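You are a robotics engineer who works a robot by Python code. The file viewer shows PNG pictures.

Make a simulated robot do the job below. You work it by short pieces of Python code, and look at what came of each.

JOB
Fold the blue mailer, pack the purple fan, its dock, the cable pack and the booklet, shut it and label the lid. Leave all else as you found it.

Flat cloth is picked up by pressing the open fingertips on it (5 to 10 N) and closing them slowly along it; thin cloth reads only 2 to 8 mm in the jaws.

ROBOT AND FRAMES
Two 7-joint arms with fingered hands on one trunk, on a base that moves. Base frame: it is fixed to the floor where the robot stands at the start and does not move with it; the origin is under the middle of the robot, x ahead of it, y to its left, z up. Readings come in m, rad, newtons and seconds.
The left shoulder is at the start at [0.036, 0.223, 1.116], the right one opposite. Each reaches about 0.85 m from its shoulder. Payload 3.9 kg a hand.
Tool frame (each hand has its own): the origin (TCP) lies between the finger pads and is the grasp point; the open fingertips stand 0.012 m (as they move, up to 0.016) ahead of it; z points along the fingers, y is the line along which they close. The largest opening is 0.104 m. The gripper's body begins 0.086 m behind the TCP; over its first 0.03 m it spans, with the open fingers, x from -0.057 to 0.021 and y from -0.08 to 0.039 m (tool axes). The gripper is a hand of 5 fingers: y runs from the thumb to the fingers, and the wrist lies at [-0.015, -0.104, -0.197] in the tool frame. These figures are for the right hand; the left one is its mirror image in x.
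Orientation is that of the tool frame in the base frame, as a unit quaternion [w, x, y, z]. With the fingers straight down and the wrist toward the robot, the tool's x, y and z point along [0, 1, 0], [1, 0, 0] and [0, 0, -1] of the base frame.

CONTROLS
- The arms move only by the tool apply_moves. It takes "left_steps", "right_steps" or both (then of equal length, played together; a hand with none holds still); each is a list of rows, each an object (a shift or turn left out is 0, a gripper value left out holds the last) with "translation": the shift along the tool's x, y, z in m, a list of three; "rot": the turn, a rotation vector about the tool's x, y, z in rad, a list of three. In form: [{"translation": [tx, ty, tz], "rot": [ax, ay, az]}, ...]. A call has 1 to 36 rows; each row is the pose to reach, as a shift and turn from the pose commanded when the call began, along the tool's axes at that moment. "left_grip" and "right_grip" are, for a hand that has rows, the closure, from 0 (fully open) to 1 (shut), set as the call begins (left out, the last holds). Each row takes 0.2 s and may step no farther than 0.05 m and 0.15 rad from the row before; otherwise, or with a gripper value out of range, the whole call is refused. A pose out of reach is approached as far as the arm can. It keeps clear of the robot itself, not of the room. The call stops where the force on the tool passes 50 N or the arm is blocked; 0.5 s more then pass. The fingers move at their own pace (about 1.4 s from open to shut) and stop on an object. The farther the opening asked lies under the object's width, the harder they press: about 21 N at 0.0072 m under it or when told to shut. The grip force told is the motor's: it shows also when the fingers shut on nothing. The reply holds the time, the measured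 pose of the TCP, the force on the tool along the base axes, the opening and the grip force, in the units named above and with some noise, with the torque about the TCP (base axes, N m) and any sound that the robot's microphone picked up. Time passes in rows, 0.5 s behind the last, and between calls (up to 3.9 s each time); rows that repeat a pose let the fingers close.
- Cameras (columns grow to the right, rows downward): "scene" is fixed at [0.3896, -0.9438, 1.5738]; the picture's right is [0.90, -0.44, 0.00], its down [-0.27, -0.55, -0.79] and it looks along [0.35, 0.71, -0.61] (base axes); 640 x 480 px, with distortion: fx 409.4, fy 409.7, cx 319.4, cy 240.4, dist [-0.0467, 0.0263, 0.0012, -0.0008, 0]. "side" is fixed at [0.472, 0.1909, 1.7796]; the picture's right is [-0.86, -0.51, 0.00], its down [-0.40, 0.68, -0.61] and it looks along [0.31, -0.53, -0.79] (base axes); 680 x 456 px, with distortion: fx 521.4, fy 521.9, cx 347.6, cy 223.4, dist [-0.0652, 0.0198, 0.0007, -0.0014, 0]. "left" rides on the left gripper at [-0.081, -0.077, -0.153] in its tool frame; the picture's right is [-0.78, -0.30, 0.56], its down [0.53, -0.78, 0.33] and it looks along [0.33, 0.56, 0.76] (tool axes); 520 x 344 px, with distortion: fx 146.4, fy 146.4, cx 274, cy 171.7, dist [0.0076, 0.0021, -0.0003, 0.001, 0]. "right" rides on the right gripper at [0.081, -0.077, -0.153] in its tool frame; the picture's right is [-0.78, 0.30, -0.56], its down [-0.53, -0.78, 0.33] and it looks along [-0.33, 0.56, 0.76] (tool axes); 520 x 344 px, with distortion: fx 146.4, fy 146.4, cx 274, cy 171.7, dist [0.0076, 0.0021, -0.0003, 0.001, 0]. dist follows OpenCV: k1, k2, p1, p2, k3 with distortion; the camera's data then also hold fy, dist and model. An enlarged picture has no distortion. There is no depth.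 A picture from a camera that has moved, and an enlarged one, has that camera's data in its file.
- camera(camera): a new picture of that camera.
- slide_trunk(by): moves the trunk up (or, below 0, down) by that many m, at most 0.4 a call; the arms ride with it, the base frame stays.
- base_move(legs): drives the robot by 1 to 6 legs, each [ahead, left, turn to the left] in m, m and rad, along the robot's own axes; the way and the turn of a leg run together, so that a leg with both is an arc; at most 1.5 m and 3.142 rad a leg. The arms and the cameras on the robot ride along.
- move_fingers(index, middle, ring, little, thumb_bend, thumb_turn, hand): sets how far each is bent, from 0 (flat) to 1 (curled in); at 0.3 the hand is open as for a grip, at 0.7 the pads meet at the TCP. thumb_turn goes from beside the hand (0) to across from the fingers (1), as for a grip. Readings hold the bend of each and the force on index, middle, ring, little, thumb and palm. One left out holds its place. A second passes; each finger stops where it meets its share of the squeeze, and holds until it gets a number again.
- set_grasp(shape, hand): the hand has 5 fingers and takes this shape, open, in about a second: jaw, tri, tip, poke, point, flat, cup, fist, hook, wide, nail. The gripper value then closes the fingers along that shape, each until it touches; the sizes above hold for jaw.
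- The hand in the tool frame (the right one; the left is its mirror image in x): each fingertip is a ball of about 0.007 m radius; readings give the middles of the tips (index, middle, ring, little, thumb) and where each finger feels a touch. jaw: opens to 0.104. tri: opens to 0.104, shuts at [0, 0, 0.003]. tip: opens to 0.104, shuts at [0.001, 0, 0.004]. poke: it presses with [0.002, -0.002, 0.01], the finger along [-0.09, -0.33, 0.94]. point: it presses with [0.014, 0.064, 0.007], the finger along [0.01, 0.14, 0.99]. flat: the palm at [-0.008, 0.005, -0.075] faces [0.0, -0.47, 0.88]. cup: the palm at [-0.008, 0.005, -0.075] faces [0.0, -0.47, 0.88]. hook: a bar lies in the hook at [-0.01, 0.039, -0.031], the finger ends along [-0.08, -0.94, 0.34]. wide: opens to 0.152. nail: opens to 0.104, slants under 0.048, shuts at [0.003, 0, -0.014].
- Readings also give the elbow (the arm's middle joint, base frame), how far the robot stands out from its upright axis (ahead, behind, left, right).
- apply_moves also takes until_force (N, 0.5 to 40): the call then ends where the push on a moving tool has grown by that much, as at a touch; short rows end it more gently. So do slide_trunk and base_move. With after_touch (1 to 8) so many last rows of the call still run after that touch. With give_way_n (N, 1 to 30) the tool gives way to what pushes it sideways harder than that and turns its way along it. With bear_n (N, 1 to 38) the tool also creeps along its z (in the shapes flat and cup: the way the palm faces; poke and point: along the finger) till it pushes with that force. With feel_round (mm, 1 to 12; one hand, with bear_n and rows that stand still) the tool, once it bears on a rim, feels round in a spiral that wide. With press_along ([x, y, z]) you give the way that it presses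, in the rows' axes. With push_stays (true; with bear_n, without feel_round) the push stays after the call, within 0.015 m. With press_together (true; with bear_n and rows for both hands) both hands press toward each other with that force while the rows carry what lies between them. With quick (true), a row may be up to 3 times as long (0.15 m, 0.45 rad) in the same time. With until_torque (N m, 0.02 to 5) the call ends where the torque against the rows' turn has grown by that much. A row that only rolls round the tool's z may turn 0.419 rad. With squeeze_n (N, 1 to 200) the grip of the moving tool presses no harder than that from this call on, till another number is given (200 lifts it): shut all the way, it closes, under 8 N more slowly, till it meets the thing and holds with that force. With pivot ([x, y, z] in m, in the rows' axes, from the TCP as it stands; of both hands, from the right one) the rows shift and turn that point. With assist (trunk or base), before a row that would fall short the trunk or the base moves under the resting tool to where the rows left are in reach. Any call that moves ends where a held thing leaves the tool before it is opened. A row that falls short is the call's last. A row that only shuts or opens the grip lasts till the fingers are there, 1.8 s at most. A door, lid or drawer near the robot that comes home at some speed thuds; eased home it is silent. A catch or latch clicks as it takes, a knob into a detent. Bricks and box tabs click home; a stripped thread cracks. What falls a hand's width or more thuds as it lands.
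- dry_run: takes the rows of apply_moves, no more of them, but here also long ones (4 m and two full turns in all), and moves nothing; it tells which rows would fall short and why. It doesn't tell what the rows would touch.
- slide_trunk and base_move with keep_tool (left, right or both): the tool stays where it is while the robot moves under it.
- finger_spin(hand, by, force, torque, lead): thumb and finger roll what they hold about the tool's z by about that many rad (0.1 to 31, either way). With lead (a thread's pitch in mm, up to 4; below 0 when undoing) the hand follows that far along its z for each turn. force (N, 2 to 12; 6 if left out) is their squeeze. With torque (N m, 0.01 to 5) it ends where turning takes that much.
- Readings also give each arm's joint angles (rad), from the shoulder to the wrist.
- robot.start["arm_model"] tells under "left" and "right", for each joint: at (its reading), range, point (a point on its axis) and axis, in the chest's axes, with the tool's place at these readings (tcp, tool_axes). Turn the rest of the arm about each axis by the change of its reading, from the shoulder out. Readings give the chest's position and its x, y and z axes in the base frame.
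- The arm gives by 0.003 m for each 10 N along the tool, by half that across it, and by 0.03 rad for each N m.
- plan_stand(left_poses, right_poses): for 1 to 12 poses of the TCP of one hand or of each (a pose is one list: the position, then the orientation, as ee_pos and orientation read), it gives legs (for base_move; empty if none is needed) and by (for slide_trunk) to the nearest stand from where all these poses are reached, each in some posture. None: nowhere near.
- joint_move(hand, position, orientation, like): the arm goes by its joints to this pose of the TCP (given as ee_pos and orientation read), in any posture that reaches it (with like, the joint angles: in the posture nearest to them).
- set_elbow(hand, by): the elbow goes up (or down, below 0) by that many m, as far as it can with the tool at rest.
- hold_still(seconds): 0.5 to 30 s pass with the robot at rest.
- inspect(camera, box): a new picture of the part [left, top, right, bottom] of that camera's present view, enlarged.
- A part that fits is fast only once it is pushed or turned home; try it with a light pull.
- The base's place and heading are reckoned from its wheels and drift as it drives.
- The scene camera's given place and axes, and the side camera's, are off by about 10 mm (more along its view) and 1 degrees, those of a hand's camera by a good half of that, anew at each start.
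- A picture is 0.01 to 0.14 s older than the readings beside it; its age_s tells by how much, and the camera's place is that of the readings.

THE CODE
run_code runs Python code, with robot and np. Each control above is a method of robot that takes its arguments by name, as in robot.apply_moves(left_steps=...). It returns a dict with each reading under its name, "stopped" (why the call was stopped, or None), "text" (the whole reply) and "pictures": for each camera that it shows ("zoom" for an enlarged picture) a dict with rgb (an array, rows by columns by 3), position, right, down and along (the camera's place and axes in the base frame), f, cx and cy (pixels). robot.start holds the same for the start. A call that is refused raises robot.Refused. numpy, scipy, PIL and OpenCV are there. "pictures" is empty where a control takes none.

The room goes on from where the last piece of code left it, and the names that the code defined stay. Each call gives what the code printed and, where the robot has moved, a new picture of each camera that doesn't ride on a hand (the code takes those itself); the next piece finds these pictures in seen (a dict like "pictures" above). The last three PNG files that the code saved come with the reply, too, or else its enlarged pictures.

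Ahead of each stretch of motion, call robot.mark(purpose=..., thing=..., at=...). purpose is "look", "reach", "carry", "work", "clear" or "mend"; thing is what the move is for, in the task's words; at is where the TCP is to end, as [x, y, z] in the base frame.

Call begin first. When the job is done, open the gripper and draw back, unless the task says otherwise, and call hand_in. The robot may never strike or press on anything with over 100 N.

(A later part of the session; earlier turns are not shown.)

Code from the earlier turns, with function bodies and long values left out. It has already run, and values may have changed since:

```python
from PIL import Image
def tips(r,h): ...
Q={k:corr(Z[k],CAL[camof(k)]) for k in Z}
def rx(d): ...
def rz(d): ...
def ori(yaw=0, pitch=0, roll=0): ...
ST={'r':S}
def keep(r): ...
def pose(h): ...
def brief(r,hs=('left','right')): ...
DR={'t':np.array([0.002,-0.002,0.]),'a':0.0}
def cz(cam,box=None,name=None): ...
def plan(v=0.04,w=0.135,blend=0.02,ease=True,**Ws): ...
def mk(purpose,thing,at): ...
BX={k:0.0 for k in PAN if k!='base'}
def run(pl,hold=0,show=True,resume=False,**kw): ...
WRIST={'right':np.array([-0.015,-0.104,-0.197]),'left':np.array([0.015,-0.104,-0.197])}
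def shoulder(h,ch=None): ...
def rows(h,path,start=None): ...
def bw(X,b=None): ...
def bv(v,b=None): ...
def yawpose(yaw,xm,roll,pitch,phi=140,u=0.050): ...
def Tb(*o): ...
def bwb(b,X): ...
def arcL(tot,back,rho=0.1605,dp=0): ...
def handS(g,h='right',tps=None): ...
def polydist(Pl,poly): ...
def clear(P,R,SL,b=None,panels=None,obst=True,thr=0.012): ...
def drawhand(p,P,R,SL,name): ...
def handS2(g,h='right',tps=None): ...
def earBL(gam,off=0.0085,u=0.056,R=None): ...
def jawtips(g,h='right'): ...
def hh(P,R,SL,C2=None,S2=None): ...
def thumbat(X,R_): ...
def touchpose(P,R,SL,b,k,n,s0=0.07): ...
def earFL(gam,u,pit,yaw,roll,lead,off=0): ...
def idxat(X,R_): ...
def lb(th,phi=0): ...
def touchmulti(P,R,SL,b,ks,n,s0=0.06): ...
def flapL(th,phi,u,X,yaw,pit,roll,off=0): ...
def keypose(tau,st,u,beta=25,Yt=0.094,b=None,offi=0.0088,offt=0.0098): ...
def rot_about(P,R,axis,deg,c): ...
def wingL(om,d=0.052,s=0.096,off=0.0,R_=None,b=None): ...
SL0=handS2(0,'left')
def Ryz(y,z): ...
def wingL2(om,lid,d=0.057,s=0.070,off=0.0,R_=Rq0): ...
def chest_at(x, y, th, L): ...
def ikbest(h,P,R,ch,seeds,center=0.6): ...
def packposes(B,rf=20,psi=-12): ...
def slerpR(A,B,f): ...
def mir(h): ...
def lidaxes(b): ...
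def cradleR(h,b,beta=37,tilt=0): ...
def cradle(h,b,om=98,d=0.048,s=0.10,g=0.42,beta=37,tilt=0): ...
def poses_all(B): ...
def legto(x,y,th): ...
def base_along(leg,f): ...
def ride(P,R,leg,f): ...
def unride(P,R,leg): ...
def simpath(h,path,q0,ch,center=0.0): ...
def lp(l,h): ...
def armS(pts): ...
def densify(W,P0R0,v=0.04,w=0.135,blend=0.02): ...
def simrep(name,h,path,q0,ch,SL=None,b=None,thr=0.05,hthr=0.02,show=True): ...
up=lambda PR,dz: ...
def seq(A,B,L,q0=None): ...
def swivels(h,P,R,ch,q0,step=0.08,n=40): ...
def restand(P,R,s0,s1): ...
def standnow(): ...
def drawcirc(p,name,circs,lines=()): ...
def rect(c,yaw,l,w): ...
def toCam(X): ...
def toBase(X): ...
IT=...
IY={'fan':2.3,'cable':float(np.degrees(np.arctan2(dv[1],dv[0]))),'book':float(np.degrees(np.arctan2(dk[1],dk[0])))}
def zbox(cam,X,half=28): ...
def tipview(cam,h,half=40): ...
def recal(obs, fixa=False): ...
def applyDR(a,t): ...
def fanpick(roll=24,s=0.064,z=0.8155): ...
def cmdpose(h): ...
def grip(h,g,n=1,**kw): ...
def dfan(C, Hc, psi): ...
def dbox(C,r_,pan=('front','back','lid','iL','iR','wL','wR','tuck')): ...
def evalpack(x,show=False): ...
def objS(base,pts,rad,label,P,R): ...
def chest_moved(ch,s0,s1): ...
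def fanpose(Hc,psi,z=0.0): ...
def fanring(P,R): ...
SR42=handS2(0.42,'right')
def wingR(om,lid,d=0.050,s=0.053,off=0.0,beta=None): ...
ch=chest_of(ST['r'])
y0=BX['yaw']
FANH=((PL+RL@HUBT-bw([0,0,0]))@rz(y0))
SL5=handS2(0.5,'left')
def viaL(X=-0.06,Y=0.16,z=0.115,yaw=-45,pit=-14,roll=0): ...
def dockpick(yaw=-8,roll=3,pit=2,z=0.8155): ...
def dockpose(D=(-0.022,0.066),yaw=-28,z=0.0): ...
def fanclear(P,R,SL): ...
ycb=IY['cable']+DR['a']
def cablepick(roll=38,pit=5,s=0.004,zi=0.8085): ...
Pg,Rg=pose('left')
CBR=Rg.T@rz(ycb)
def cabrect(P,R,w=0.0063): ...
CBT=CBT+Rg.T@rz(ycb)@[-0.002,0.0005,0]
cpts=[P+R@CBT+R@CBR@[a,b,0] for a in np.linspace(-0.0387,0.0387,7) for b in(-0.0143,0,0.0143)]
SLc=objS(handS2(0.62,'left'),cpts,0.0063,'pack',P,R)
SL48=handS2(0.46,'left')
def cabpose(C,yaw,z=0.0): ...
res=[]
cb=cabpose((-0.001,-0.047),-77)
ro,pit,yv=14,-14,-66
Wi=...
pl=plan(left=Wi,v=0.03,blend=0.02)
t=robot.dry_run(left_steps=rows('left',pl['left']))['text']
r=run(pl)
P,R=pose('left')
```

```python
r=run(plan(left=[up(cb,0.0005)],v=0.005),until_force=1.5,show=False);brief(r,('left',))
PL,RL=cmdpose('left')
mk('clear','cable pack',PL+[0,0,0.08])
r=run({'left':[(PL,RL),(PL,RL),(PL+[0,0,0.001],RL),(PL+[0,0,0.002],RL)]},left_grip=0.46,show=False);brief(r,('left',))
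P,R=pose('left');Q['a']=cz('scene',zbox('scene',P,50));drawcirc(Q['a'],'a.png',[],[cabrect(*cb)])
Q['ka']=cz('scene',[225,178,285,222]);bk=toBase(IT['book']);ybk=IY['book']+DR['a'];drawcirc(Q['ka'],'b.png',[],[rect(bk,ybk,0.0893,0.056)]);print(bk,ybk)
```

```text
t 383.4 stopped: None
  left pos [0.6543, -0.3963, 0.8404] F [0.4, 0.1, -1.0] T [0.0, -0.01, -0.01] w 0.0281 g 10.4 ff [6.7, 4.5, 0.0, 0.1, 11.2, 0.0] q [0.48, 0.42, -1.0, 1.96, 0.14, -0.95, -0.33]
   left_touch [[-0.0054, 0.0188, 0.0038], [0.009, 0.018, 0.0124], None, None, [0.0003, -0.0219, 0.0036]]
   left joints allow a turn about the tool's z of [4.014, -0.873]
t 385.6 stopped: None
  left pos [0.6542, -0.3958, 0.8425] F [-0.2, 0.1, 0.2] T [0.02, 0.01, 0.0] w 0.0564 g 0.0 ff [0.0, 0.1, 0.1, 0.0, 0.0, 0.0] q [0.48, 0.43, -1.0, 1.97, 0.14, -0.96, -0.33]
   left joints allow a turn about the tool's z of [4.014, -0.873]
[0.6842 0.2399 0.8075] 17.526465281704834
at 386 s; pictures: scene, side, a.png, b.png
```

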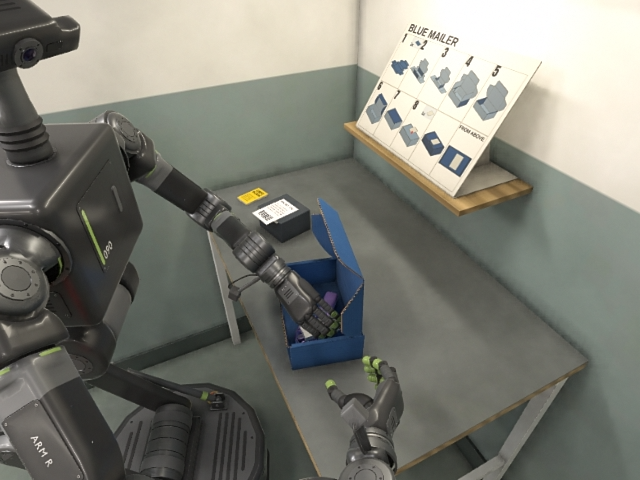

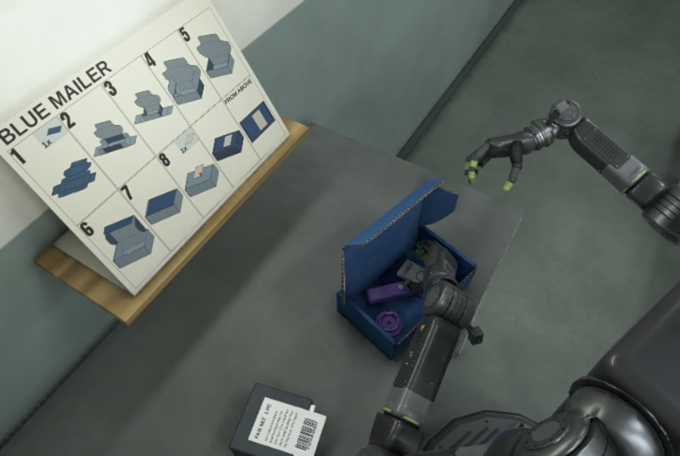

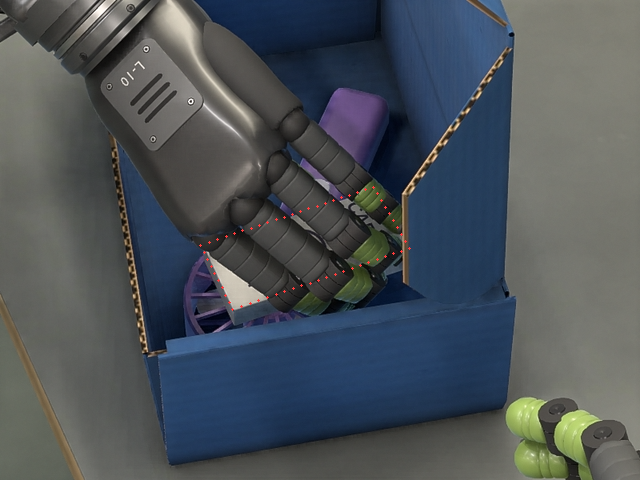

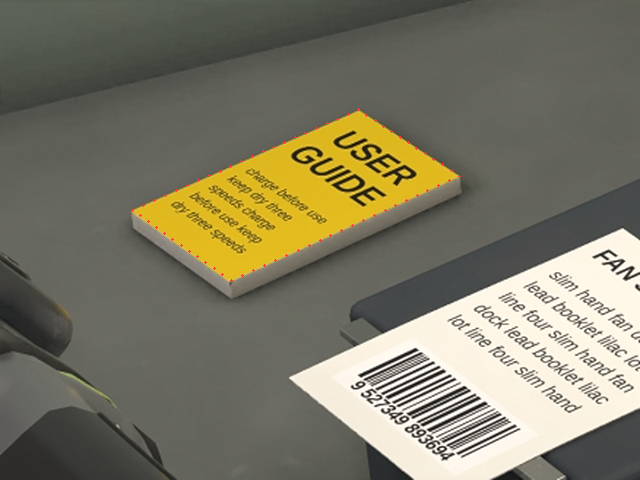

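```python
bk=bk+[0.0004,0.0015,0];bk[2]=0.8063
def bookpick(z=0.8115,xoff=0.009):
    R=ori(ybk,0.5,0);P=bk-R@[xoff,0,0];P[2]=z;return P,R
bp=bookpick();SL06=handS2(0.04,'left');PL,RL=pose('left');q0=np.array(ST['r']['left_joint angles'])
res=[]
for cx in(-0.012,-0.006,0.0):
    for cy in(-0.048,-0.042,-0.036):
        for yw in(0,-10,-20,-35,-50,-65,-80,-90):
            R=ori(y0+yw);P=bw([cx,cy,0.0375+0.012])-R@[0.009,0,0];c=clear(P,R,SL06,BX,thr=0.05,obst=False,panels=['front','back','lid','iR','wR','sR','tuck']);res.append((min(a[2] for a in c),cx,cy,yw,min(c,key=lambda a:a[2])))
for a in sorted(res,reverse=True)[:8]: print(a)
base=[(PL+[0,0,0.04]+bv([-0.006,0.004,0]),RL),(PL+bv([-0.025,0.04,0.082]),ori(y0-72,-4,30)),viaL(-0.064,0.115,0.122,-62,-12,10),viaL(-0.064,0.21,0.122,-55,-12,5)]
for name,W in {'a':[(np.array([0.70,0.03,0.925]),ori(-30,0,0)),(np.array([0.685,0.19,0.90]),ori(10,0,0)),up(bp,0.03)],
               'b':[(np.array([0.72,0.0,0.925]),ori(-10,-8,0)),(np.array([0.70,0.17,0.905]),ori(17,-5,0)),up(bp,0.03)],
               'c':[(np.array([0.74,0.03,0.925]),ori(-55,0,10)),(np.array([0.72,0.19,0.90]),ori(-25,10,10)),up(bp,0.03)],
               'd':[(np.array([0.76,0.0,0.925]),ori(0,15,15)),(np.array([0.74,0.18,0.905]),ori(17,20,15)),up(bp,0.03)]}.items():
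    pl=plan(left=base+W,v=0.036,blend=0.03);o=simpath('left',pl['left']+[bp],q0,ch)
    q=simrep(name,'left',pl['left']+[bp],q0,ch,SL5,BX,thr=0.06,hthr=0.025);print('   ',[a[2][3].round(2).tolist() for a in o[8::3]])
print([(q.round(1).tolist(),e.round(2).tolist()) for q,e in swivels('left',*bp,ch,q)[::4]])
```

```text
(16, -0.012, -0.036, -50, ('front', 'thumb', 16))
(15, -0.006, -0.036, -65, ('iR', 'f0', 15))
(15, -0.012, -0.036, -65, ('iR', 'f0', 15))
(13, -0.012, -0.042, -50, ('iR', 'f0', 13))
(12, 0.0, -0.036, -65, ('lid', 'f3', 12))
(11, -0.006, -0.036, -50, ('lid', 'f3', 11))
(11, -0.006, -0.042, -50, ('lid', 'f3', 11))
(11, -0.012, -0.036, -80, ('tuck', 'wrist', 11))
  a 24 err 0.000 margin 0.24 j4 wd 0.30-0.40 q [-0.4  0.5  0.8  1.9  0.6 -1.2  0.2] el [0.29 0.17 0.95] {'eFR': ('f0', 25), 'sR': ('f0', 19), 'iR': ('f0', 19), 'sL': ('f0', 24), 'iL': ('f0', 24), 'wL': ('f3', 15), 'table': ('thumb', 1)}
    [[0.51, 0.13, 0.98], [0.44, 0.21, 1.01], [0.37, 0.22, 1.0], [0.33, 0.21, 0.98], [0.3, 0.19, 0.96], [0.29, 0.17, 0.95]]
  b 26 err 0.000 margin 0.24 j4 wd 0.30-0.40 q [-0.5  0.6  0.8  1.9  0.6 -1.2  0.3] el [0.29 0.18 0.95] {'eFR': ('f0', 25), 'sR': ('f0', 19), 'iR': ('f0', 19), 'oL': ('f0', 25), 'sL': ('f0', 23), 'iL': ('f0', 23), 'wL': ('f3', 14), 'table': ('thumb', 1)}
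    [[0.51, 0.13, 0.98], [0.47, 0.18, 1.0], [0.45, 0.19, 1.0], [0.41, 0.21, 0.99], [0.35, 0.21, 0.98], [0.3, 0.19, 0.96]]
  c 27 err 0.000 margin 0.24 j4 wd 0.30-0.40 q [-0.4  0.5  0.8  1.9  0.5 -1.2  0.1] el [0.3  0.15 0.93] {'eFR': ('f0', 25), 'sR': ('f0', 19), 'iR': ('f0', 19), 'sL': ('f0', 24), 'iL': ('f0', 24), 'wL': ('f3', 15), 'table': ('thumb', 1)}
    [[0.51, 0.13, 0.98], [0.45, 0.21, 1.02], [0.4, 0.23, 1.02], [0.33, 0.22, 0.99], [0.3, 0.19, 0.96], [0.3, 0.17, 0.94], [0.3, 0.15, 0.93]]
  d 28 err 0.000 margin 0.19 j4 wd 0.29-0.40 q [-0.6  0.7  0.7  1.9  0.6 -1.1  0.4] el [0.28 0.21 0.99] {'eFR': ('f0', 25), 'sR': ('f0', 19), 'iR': ('f0', 19), 'sL': ('f0', 24), 'iL': ('f0', 24), 'wL': ('f3', 14), 'disp': ('thumb', 21), 'label': ('thumb', 21), 'table': ('thumb', 1)}
    [[0.51, 0.13, 0.98], [0.46, 0.18, 0.99], [0.43, 0.19, 0.98], [0.41, 0.17, 0.96], [0.36, 0.2, 0.97], [0.3, 0.21, 0.98], [0.28, 0.22, 1.0]]
[([1.1, 0.1, 1.9, 1.9, -0.4, -1.4, -1.5], [0.61, -0.08, 1.04]), ([0.9, 0.1, 1.8, 1.9, -0.3, -1.5, -1.3], [0.58, -0.09, 1.0]), ([0.8, 0.0, 1.6, 1.9, -0.2, -1.5, -1.1], [0.54, -0.08, 0.96]), ([0.6, 0.0, 1.5, 1.9, -0.0, -1.5, -0.9], [0.5, -0.06, 0.92]), ([0.4, 0.1, 1.3, 1.9, 0.1, -1.5, -0.7], [0.46, -0.04, 0.9]), ([0.2, 0.1, 1.2, 1.9, 0.2, -1.5, -0.5], [0.41, -0.0, 0.88]), ([0.1, 0.2, 1.1, 1.9, 0.3, -1.5, -0.4], [0.37, 0.04, 0.88]), ([-0.1, 0.3, 1.0, 1.9, 0.4, -1.4, -0.2], [0.34, 0.08, 0.89]), ([-0.3, 0.4, 0.9, 1.9, 0.5, -1.3, 0.0], [0.31, 0.13, 0.91]), ([-0.4, 0.5, 0.8, 1.9, 0.6, -1.2, 0.2], [0.29, 0.17, 0.95]), ([-0.6, 0.7, 0.7, 1.9, 0.6, -1.1, 0.4], [0.28, 0.21, 0.99]), ([-0.8, 0.8, 0.7, 1.9, 0.7, -0.9, 0.6], [0.28, 0.25, 1.04]), ([-0.9, 1.0, 0.7, 1.9, 0.7, -0.8, 0.8], [0.29, 0.27, 1.08])]
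at 386 s; pictures: none, as the robot has not moved
```

```python
base=[(PL+[0,0,0.04]+bv([-0.006,0.004,0]),RL),(PL+bv([-0.025,0.04,0.082]),ori(y0-72,-4,30)),viaL(-0.068,0.115,0.122,-62,-12,10),viaL(-0.068,0.21,0.122,-55,-12,5)]
pl=plan(left=base+[(np.array([0.695,0.03,0.928]),ori(-28,0,0)),(np.array([0.685,0.19,0.905]),ori(10,0,0)),up(bp,0.026)],v=0.036,blend=0.03)
q=simrep('toBook','left',pl['left']+[bp],q0,ch,SL5,BX,thr=0.06,hthr=0.025)
k=next(i for i,(P,R) in enumerate(pl['left']) if P[1]>-0.10);print(k,[c for c in [clear(P,R,SL0,BX,thr=0.03) for P,R in pl['left'][k:]] if c])
t=robot.dry_run(left_steps=rows('left',pl['left']+[bp]))['text'];print(t);assert 'every row' in t
mk('reach','booklet',bp[0])
r=run({'left':pl['left'][:k]},show=False,resume=True);print(r['stopped'],r['left_elbow']);assert not r['stopped']
r=run({'left':pl['left'][k:]},left_grip=0.0,resume=True);print(r['left_elbow'])
Q['l']=cz('left',[190,100,410,300]);drawcirc(Q['l'],'l.png',[],[rect(bk,ybk,0.0893,0.056)])
Q['t1'],im=tipview('scene','left',34);im.save('a.png');Q['b']=cz('side',[325,200,490,370],'b.png')
```

```text
toBook 24 err 0.000 margin 0.22 j4 wd 0.30-0.40 q [-0.4  0.5  0.8  1.9  0.6 -1.2  0.2] el [0.29 0.17 0.95] {'eFR': ('f0', 25), 'sR': ('f0', 19), 'iR': ('f0', 19), 'sL': ('f0', 24), 'iL': ('f0', 24), 'wL': ('f3', 19), 'table': ('thumb', 1)}
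10 [[('table', 'thumb', 27)]]
every row is in reach
left fingertips at the last pose, as now bent (base frame): [[0.722, 0.238, 0.808], [0.716, 0.254, 0.808], [0.711, 0.27, 0.811], [0.709, 0.285, 0.824], [0.652, 0.222, 0.808]]
None [0.491, 0.1584, 0.994]
t 392.6 stopped: None
  left pos [0.686, 0.2328, 0.8389] F [0.7, 0.2, 0.3] T [-0.02, 0.01, 0.01] w 0.095 g 0.0 ff [0.0, 0.1, 0.0, 0.0, 0.0, 0.0] q [-0.41, 0.52, 0.86, 1.93, 0.59, -1.28, 0.18]
  right pos [0.6028, -0.6043, 0.9626] F [-0.1, -0.5, 0.6] T [0.0, -0.01, -0.01] w 0.0606 g 0.1 ff [0.1, 0.0, 0.1, 0.0, 0.1, 0.0] q [0.58, 0.68, -0.28, 1.29, 1.92, -1.4, -0.02]
   left joints allow a turn about the tool's z of [3.316, -3.84]
  err left [-1.3  0.   1.4] mm [-0.2 -0.2 -0.1] deg
[0.2954, 0.1668, 0.9456]
scene left [[389.0, 252.0], [371.0, 240.0], [351.0, 224.0], [325.0, 177.0], [182.0, 335.0]] mm/px 0.49
at 395 s; pictures: scene, side, l.png, a.png, b.png
```

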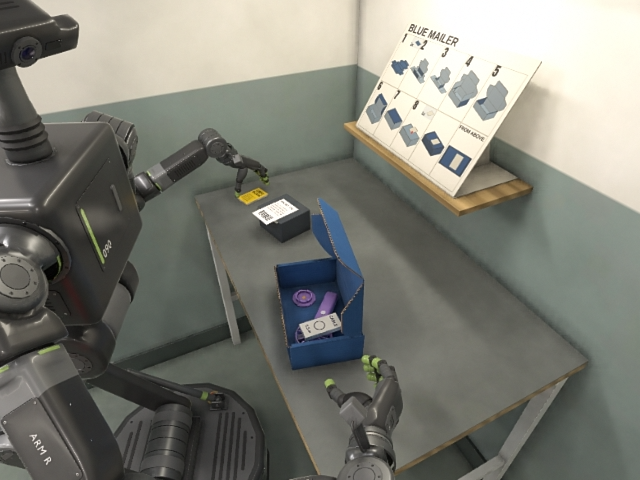

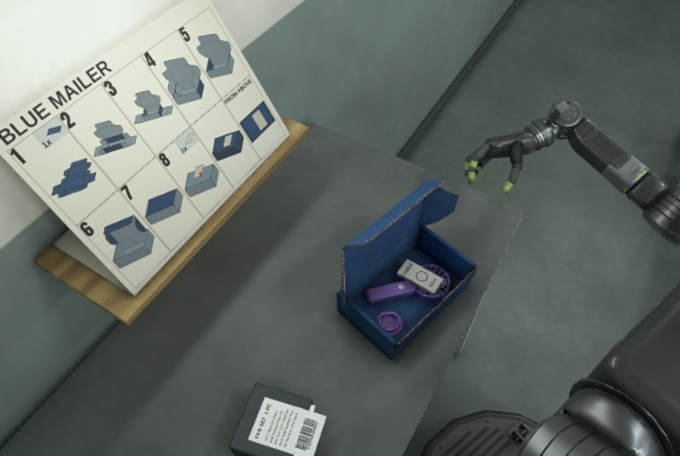

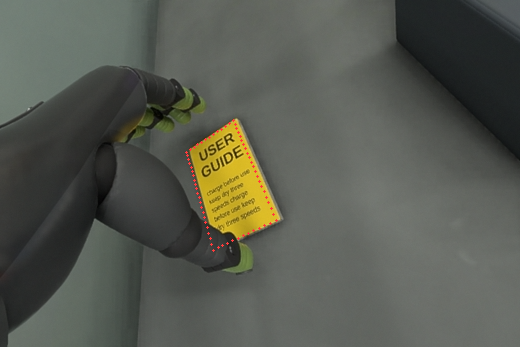

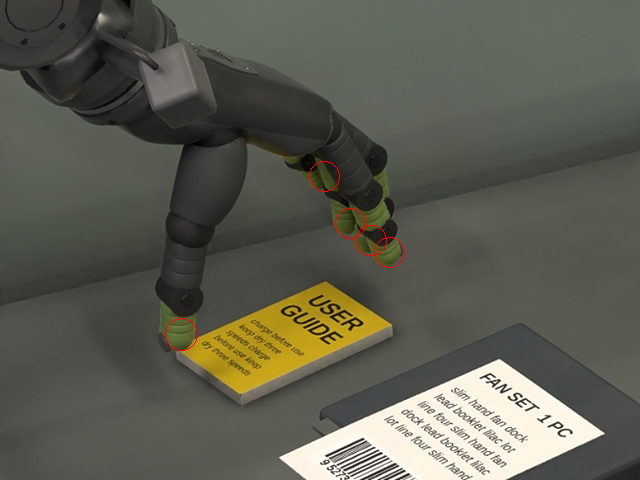

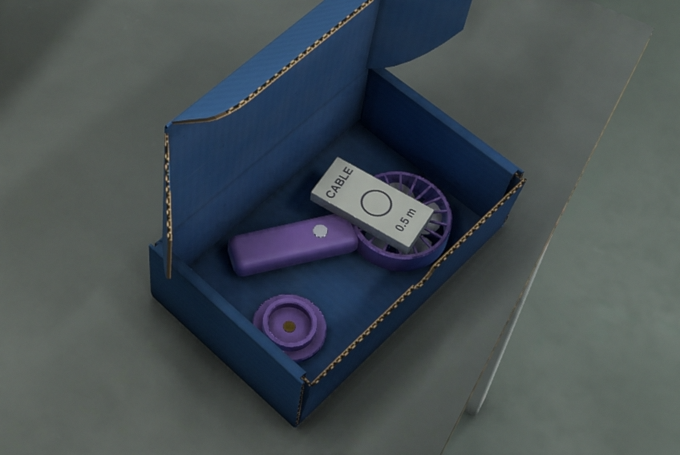

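```python
bk=bk+[0.0005,-0.002,0];bp=bookpick(z=0.8095)
r=run(plan(left=[up(bp,0.012),bp],v=0.008,blend=0.003),until_force=2.5);print(tips(r,'left').round(4),r['left_fingertips'])
Q['t1'],im=tipview('scene','left',34);im.save('a.png');Q['l']=cz('left',[190,100,410,300],'l.png')
```

```text
t 399.1 stopped: None
  left pos [0.6889, 0.2325, 0.811] F [-0.4, 0.3, 1.1] T [0.06, -0.12, 0.05] w 0.0944 g 0.1 ff [0.1, 1.5, 0.1, 0.0, 0.0, 0.0] q [-0.39, 0.49, 0.81, 1.88, 0.55, -1.22, 0.18]
  right pos [0.6026, -0.6044, 0.9627] F [0.0, -0.6, 0.6] T [0.0, -0.02, -0.01] w 0.0606 g 0.0 ff [0.1, 0.0, 0.0, 0.1, 0.0, 0.1] q [0.58, 0.68, -0.28, 1.29, 1.92, -1.4, -0.02]
   left_touch [None, [0.0077, 0.0614, 0.011], None, None, None]
   left joints allow a turn about the tool's z of [3.316, -3.84]
  err left [1.1 1.7 1.5] mm [0.1 0.3 0.5] deg
[[0.7458 0.2452 0.8086]
 [0.7416 0.2612 0.8079]
 [0.7368 0.278  0.8098]
 [0.73   0.2915 0.8311]
 [0.6328 0.2149 0.8097]] [[-0.0055, 0.058, 0.0027], [0.011, 0.059, 0.0034], [0.0285, 0.0596, 0.0016], [0.0435, 0.0574, -0.0197], [0.0006, -0.0588, 0.001]]
scene left [[389.0, 251.0], [370.0, 238.0], [350.0, 222.0], [325.0, 176.0], [186.0, 333.0]] mm/px 0.5
at 401 s; pictures: scene, side, a.png, l.png
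```

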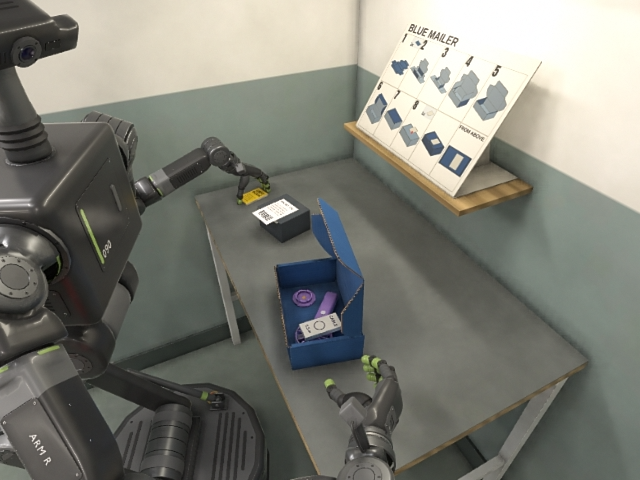

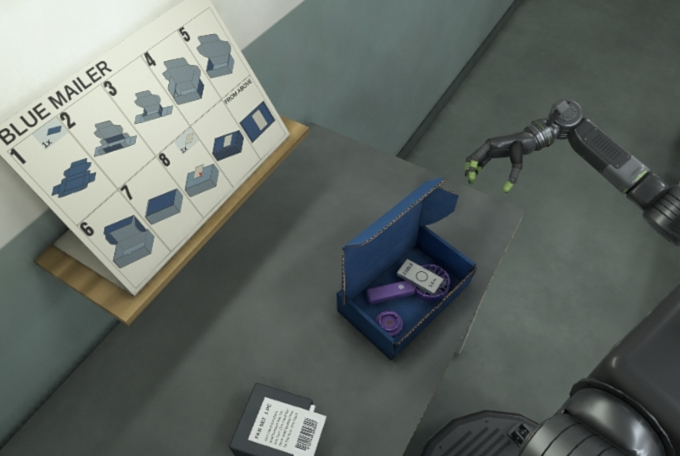

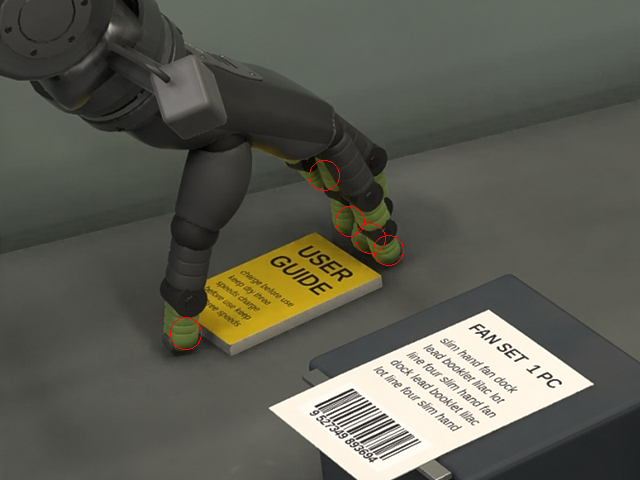

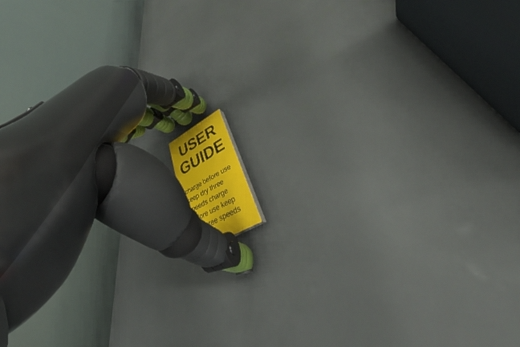

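```python
Pc,Rc=cmdpose('left');print(Pc)
r=run({'left':[(Pc,ori(ybk,1.3,0))]*8},left_grip=1.0,squeeze_n=8,bear_n=3,show=False);brief(r,('left',));print(tips(r,'left').round(4),r['left_fingertips'])
Q['t1'],im=tipview('scene','left',34);im.save('a.png');Q['l']=cz('left',[190,100,410,300],'l.png')
```

```text
[0.6881 0.2305 0.8096]
t 405.5 stopped: None
  left pos [0.6884, 0.2325, 0.811] F [-1.4, -0.8, 3.2] T [-0.02, 0.13, 0.02] w 0.0886 g 7.8 ff [4.1, 1.0, 0.7, 0.0, 8.0, 0.0] q [-0.4, 0.49, 0.82, 1.88, 0.56, -1.19, 0.16]
   left_mean force [0.4, -0.07, 2.45]
   left_touch [[-0.006, 0.0448, 0.0054], [0.0115, 0.044, 0.004], [0.0271, 0.0445, 0.0048], None, [-0.0015, -0.0494, 0.0042]]
   right_mean force [0.1, -0.01, -0.03]
   left joints allow a turn about the tool's z of [3.316, -3.84]
[[0.7365 0.2407 0.8081]
 [0.7331 0.2576 0.8079]
 [0.7253 0.272  0.8116]
 [0.7159 0.2846 0.824 ]
 [0.639  0.2174 0.8051]] [[-0.0064, 0.0483, 0.0039], [0.0107, 0.05, 0.0042], [0.0268, 0.047, 0.0004], [0.0416, 0.042, -0.0121], [0.0002, -0.0518, 0.0048]]
scene left [[385.0, 253.0], [367.0, 239.0], [343.0, 222.0], [314.0, 193.0], [208.0, 329.0]] mm/px 0.5
at 406 s; pictures: scene, side, a.png, l.png
```

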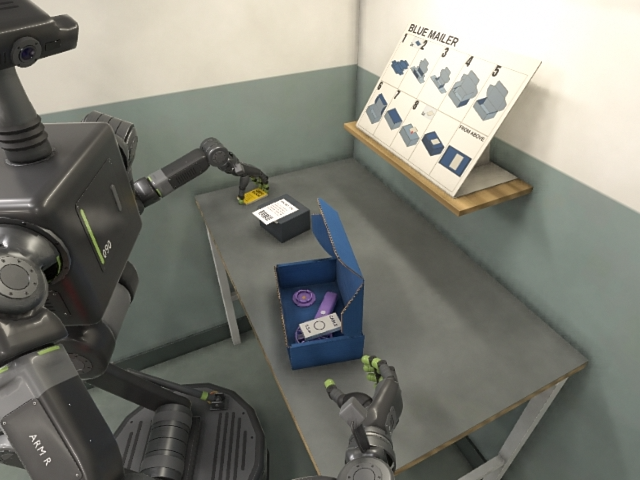

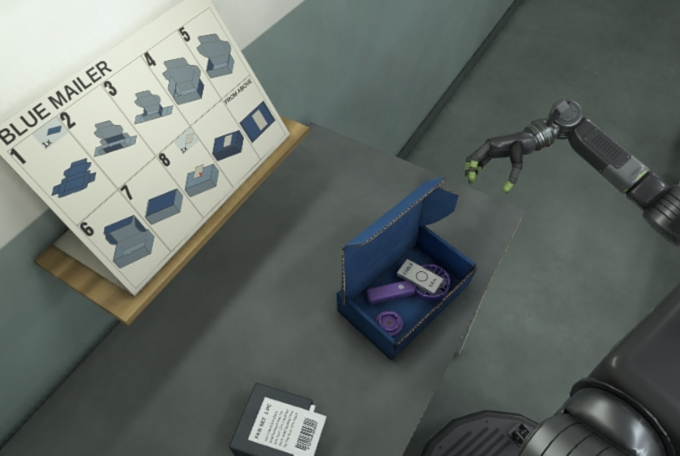

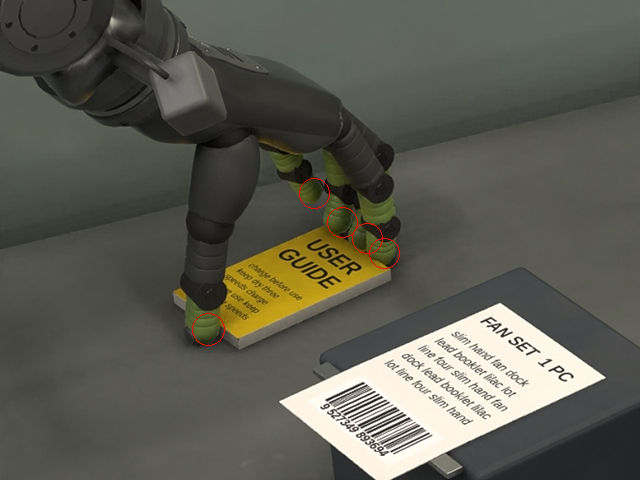

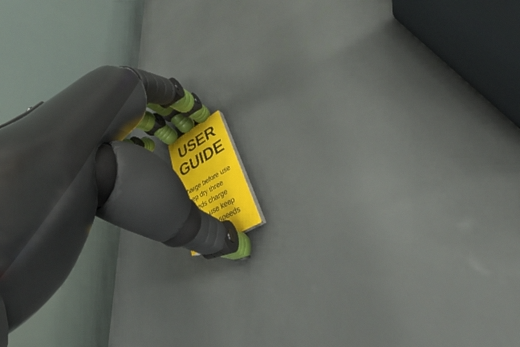

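```python
Pg,Rg=pose('left');BKT=(bk*[1,1,0]+[0,0,0.803]-Pg)@Rg;BKR=Rg.T@rz(ybk);print(BKT)
def bookpose(C,yaw,z=0.0):
    R=rz(y0+yaw)@BKR.T;return (bw([C[0],C[1],0.0373+0.0035+z])-R@BKT,R)
bb_=bookpose((-0.010,-0.038),-55)
mk('carry','booklet',bb_[0])
r=run(plan(left=[up((Pg,Rg),0.03)],v=0.008));print(r['left_fingertips'])
def bkrect(P,R,w=0.0033): return [P+R@BKT+R@BKR@[a*0.0447,b*0.028,w] for a,b in((1,1),(1,-1),(-1,-1),(-1,1))]
P,R=pose('left')
Q['l']=cz('left',[190,100,410,300]);drawcirc(Q['l'],'l.png',[],[bkrect(P,R)]);Q['a']=cz('scene',zbox('scene',P,30));drawcirc(Q['a'],'a.png',[],[bkrect(P,R)])
SLb=objS(handS2(0.14,'left'),[P+R@BKT+R@BKR@[a,b,0] for a in np.linspace(-0.041,0.041,7) for b in np.linspace(-0.024,0.024,4)],0.004,'book',P,R)
print(clear(*bb_,SL06,BX,thr=0.03,obst=False),clear(*bb_,SLb,BX,thr=0.03,obst=False))
Wi=[(np.array([0.685,0.205,0.905]),ori(12,0,0)),(np.array([0.695,0.03,0.928]),ori(-28,0,0)),viaL(-0.078,0.21,0.128,-58,-8,3),viaL(-0.078,0.11,0.128,-58,-8,3),(bb_[0]+bv([-0.018,0.02,0.066]),bb_[1]),up(bb_,0.04),up(bb_,0.008)]
pl=plan(left=Wi,v=0.03,blend=0.02)
q=simrep('bookIn','left',pl['left'],ST['r']['left_joint angles'],ch,SLb,BX,thr=0.06,hthr=0.03)
```

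```text
[ 0.0075 -0.0013  0.008 ]
t 407.4 stopped: None
  left pos [0.6888, 0.2327, 0.8417] F [-0.2, 0.5, -0.1] T [-0.01, -0.02, -0.02] w 0.0819 g 8.0 ff [3.6, 1.9, 0.0, 0.0, 5.5, 0.0] q [-0.4, 0.52, 0.85, 1.94, 0.59, -1.27, 0.18]
  right pos [0.6028, -0.6043, 0.9626] F [-0.9, -0.4, -0.8] T [0.0, 0.02, 0.01] w 0.0606 g 0.1 ff [0.0, 0.0, 0.0, 0.0, 0.0, 0.0] q [0.58, 0.68, -0.28, 1.29, 1.92, -1.4, -0.02]
   left_touch [[-0.0088, 0.0481, 0.0111], [0.0145, 0.0474, 0.0116], None, None, [-0.0002, -0.041, 0.0041]]
   left joints allow a turn about the tool's z of [3.316, -3.84]
  err left [0.4 0.2 0.7] mm [ 0.  -0.2 -0. ] deg
[[-0.0058, 0.0445, 0.0043], [0.0107, 0.0477, 0.0037], [0.0263, 0.0405, -0.0002], [0.043, 0.0435, -0.0134], [0.0005, -0.0472, 0.0041]]
[('front', 'thumb', 23), ('back', 'f3', 17), ('eFR', 'f0', 27), ('eBR', 'f0', 20), ('lid', 'f3', 15), ('oR', 'f0', 22), ('sR', 'f0', 18), ('iR', 'f0', 16)] [('front', 'book', 22), ('back', 'f3', 19), ('eFR', 'f0', 28), ('eBR', 'f0', 23), ('lid', 'f3', 17), ('oR', 'f0', 24), ('sR', 'f0', 20), ('iR', 'f0', 18)]
  bookIn 26 err 0.000 margin 0.21 j4 wd 0.29-0.40 q [ 0.5  0.3 -0.7  1.9  0.6 -1.4  0. ] el [ 0.52 -0.02  0.93] {'wL': ('f3', 25), 'sL': ('book', 29), 'iL': ('book', 29), 'front': ('book', 21), 'tuck': ('wj', 37), 'lid': ('f3', 17), 'back': ('f3', 20), 'eBR': ('f0', 24), 'oR': ('f0', 24), 'sR': ('f0', 19), 'iR': ('f0', 18), 'eFR': ('f0', 29)}
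at 407 s; pictures: scene, side, l.png, a.png
```

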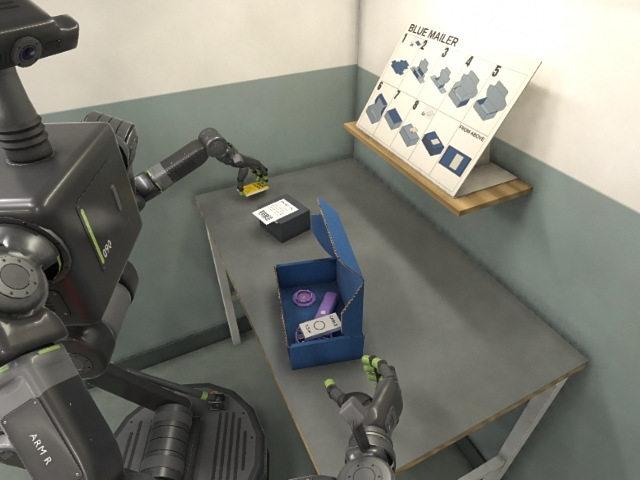

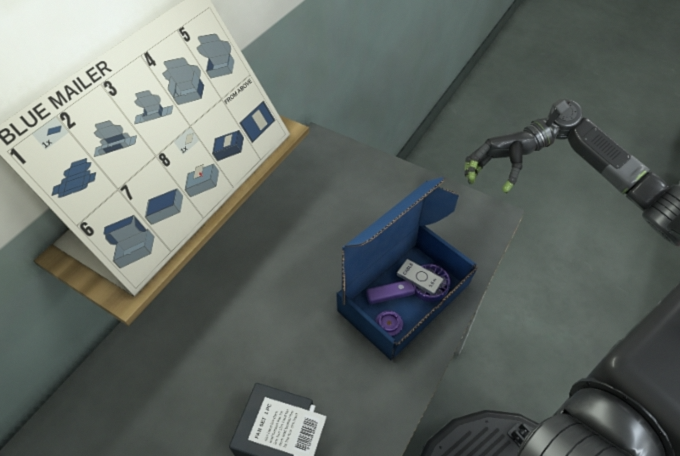

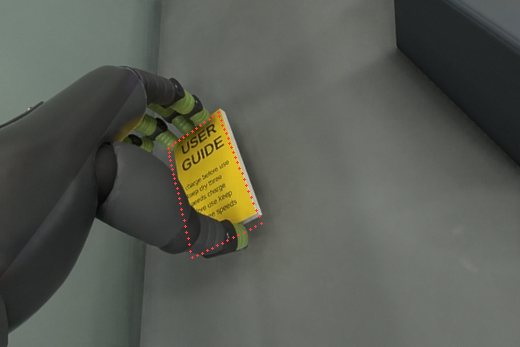

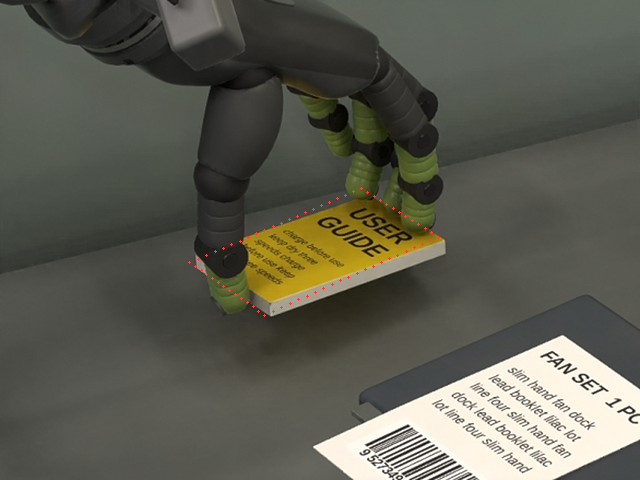

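```python
bx=zbox('scene',tips(r,'left')[0],14)
A1=cz('scene',bx,'a.png');L1=cz('left',[235,140,305,200])
r=keep(robot.hold_still(seconds=2.5));brief(r,('left',));print(r['left_fingertips'])
A2=cz('scene',bx,'b.png');L2=cz('left',[235,140,305,200])
Image.fromarray(np.hstack([L1['rgb'],L2['rgb']]).astype(np.uint8)).save('l.png')
```

```text
t 409.9 stopped: None
  left pos [0.6887, 0.2327, 0.8415] F [-0.2, 0.1, -0.3] T [0.0, -0.02, 0.01] w 0.0802 g 7.6 ff [4.1, 2.5, 0.0, 0.0, 6.4, 0.0] q [-0.4, 0.52, 0.85, 1.94, 0.59, -1.27, 0.18]
   left_mean force [0.0, -0.15, -0.24]
   left_touch [[-0.0095, 0.048, 0.0108], [0.0154, 0.0492, 0.0117], None, None, [-0.0004, -0.0403, 0.0044]]
   right_mean force [-0.06, 0.11, -0.03]
[[-0.0058, 0.0445, 0.0043], [0.0107, 0.0477, 0.0037], [0.0269, 0.0391, 0.0002], [0.0424, 0.0419, -0.0121], [0.0001, -0.0465, 0.0022]]
at 410 s; pictures: scene, side, a.png, b.png, l.png
```

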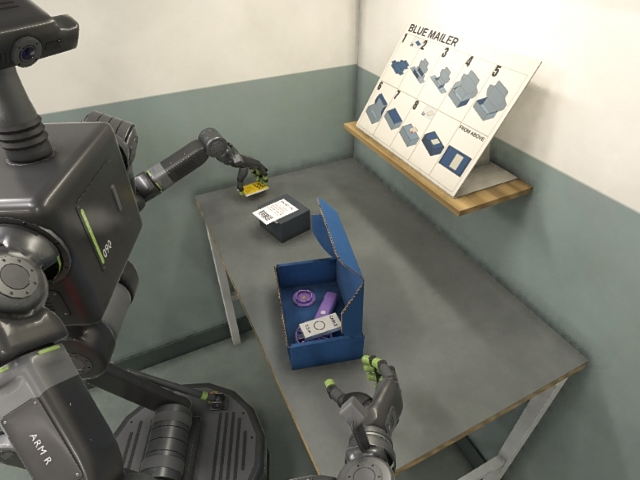

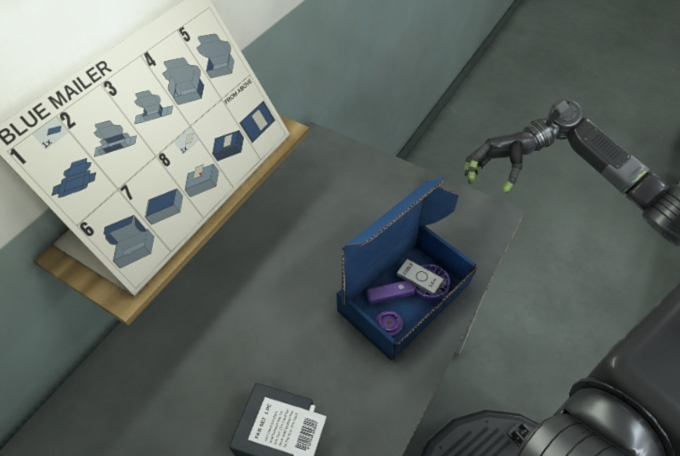

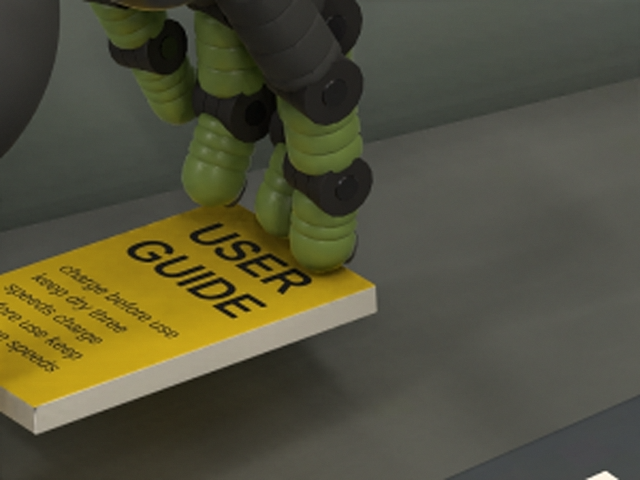

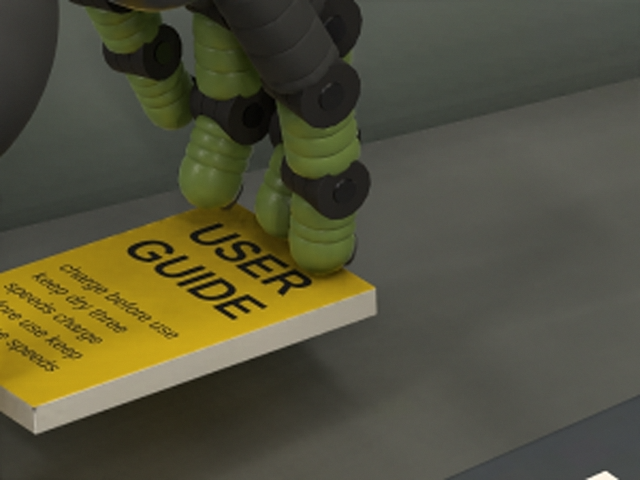

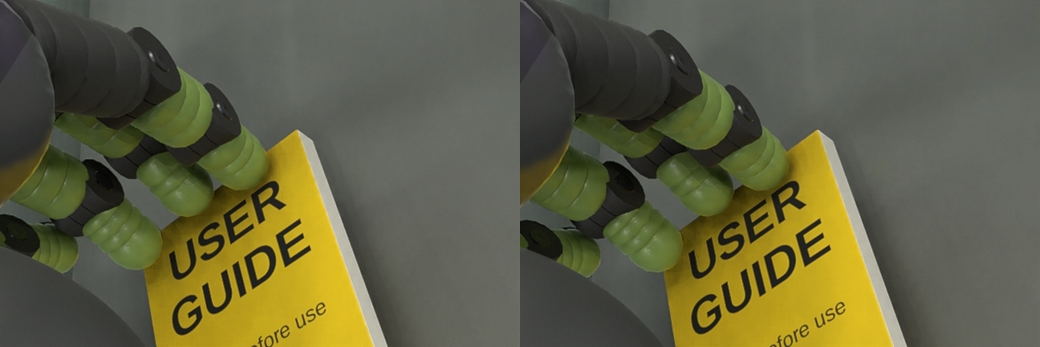

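```python
BKT=BKT+[0,0.004,0.002];BKR=rx(3.5)@BKR;P,R=pose('left');print((R@BKR)[:,0].round(3))
if (R@BKR)[2,0]>0: BKR=rx(-7)@BKR
print((R@BKR)[:,0].round(3))
SLb=objS(handS2(0.17,'left'),[P+R@BKT+R@BKR@[a,b,0] for a in np.linspace(-0.041,0.041,7) for b in np.linspace(-0.024,0.024,4)],0.004,'book',P,R)
bb_=bookpose((-0.008,-0.039),-55)
Wi=[(np.array([0.685,0.205,0.908]),ori(12,2,0)),(np.array([0.695,0.03,0.93]),ori(-28,0,0)),viaL(-0.078,0.21,0.13,-58,-7,3),viaL(-0.078,0.11,0.13,-58,-7,3),(bb_[0]+bv([-0.018,0.02,0.066]),bb_[1]),up(bb_,0.04),up(bb_,0.010)]
pl=plan(left=Wi,v=0.028,blend=0.025)
q=simrep('bookIn','left',pl['left'],ST['r']['left_joint angles'],ch,SLb,BX,thr=0.06,hthr=0.03);print(clear(*bb_,SL06,BX,thr=0.02,obst=False))
t=robot.dry_run(left_steps=rows('left',pl['left']))['text'];print(t);assert 'every row' in t
r=run(pl);print(r['left_elbow'])
P,R=pose('left')
Q['l']=cz('left',[190,100,410,300]);drawcirc(Q['l'],'l.png',[],[bkrect(P,R)]);Q['a']=cz('scene',zbox('scene',P,50));drawcirc(Q['a'],'a.png',[],[bkrect(P,R)])
```

```text
[ 0.952  0.301 -0.058]
[ 0.952  0.301 -0.058]
  bookIn 27 err 0.000 margin 0.21 j4 wd 0.29-0.39 q [ 0.5  0.3 -0.7  1.9  0.6 -1.3  0. ] el [ 0.51 -0.01  0.93] {'disp': ('book', 29), 'label': ('book', 28), 'wL': ('f3', 26), 'oL': ('book', 26), 'sL': ('book', 26), 'iL': ('book', 27), 'front': ('book', 22), 'tuck': ('wj', 46), 'lid': ('f3', 19), 'back': ('f3', 22), 'sR': ('f0', 23), 'iR': ('f0', 23), 'eBR': ('f0', 29), 'oR': ('f0', 29)}
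[('back', 'f3', 18), ('lid', 'f3', 17), ('iR', 'f0', 19)]
every row is in reach
left fingertips at the last pose, as now bent (base frame): [[0.645, -0.429, 0.862], [0.662, -0.426, 0.863], [0.674, -0.411, 0.866], [0.69, -0.408, 0.878], [0.619, -0.34, 0.856]]
STOP stopped in row 15 (left hand): the held thing left the tool; the commanded pose is now the measured one
t 413.2 stopped: stopped in row 15 (left hand): the held thing left the tool; the commanded pose is now the measured one
  left pos [0.6624, -0.0641, 0.9312] F [-0.1, -0.1, 0.3] T [-0.01, -0.01, -0.02] w 0.0547 g 0.0 ff [0.1, 0.0, 0.0, 0.0, 0.2, 0.1] q [-0.04, 0.93, 0.18, 2.29, 1.11, -1.46, -0.08]
  right pos [0.6028, -0.6042, 0.9628] F [-0.6, -0.1, 0.7] T [-0.02, 0.01, -0.03] w 0.0606 g 0.2 ff [0.0, 0.0, 0.0, 0.1, 0.0, 0.1] q [0.58, 0.68, -0.28, 1.29, 1.92, -1.4, -0.02]
   left joints allow a turn about the tool's z of [3.491, -1.047]
   stopped in row 15 (left hand) the held thing left the tool; the commanded pose is now the measured one
  err left [ 28.4 319.7  68.9] mm [ 9.   1.8 15.4] deg
[0.4296, 0.2135, 1.0081]
at 415 s; pictures: scene, side, l.png, a.png
```

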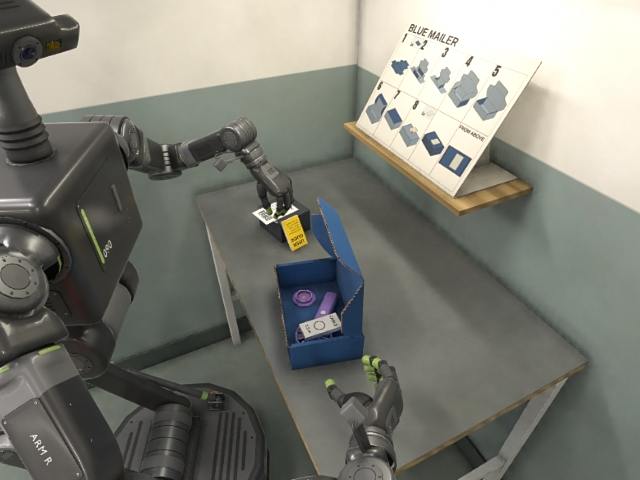

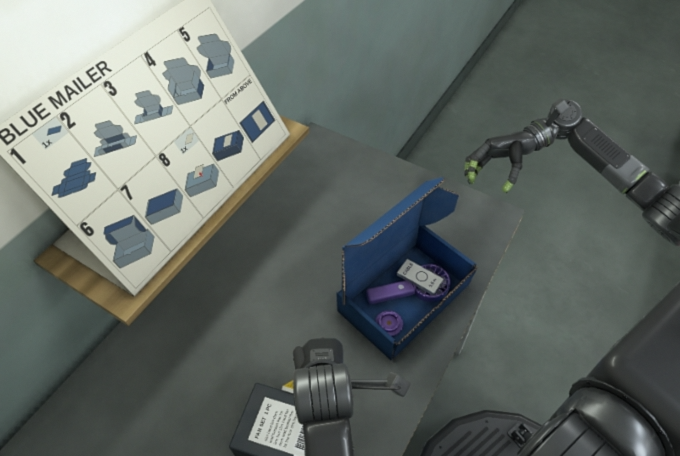

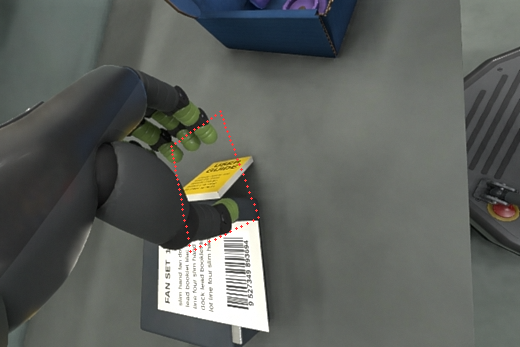

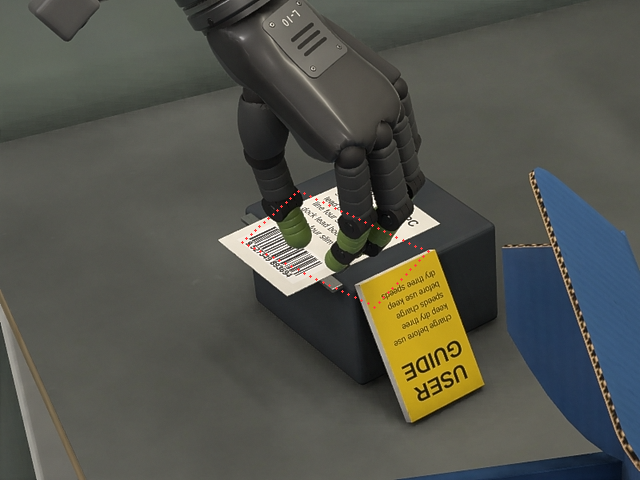

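```python
Q['k1']=cz('scene',[268,204,328,254],'a.png');Q['k2']=cz('left',[245,165,325,235],'l.png');Q['k3']=cz('side',[215,350,335,456],'b.png')
r=ST['r'];print(r['left_fingertips'])
```

```text
[[-0.0054, 0.0327, 0.0043], [0.0115, 0.036, 0.005], [0.0276, 0.0333, 0.0004], [0.0425, 0.0334, -0.0116], [-0.0002, -0.0351, 0.0028]]
at 415 s; pictures: a.png, l.png, b.png
```

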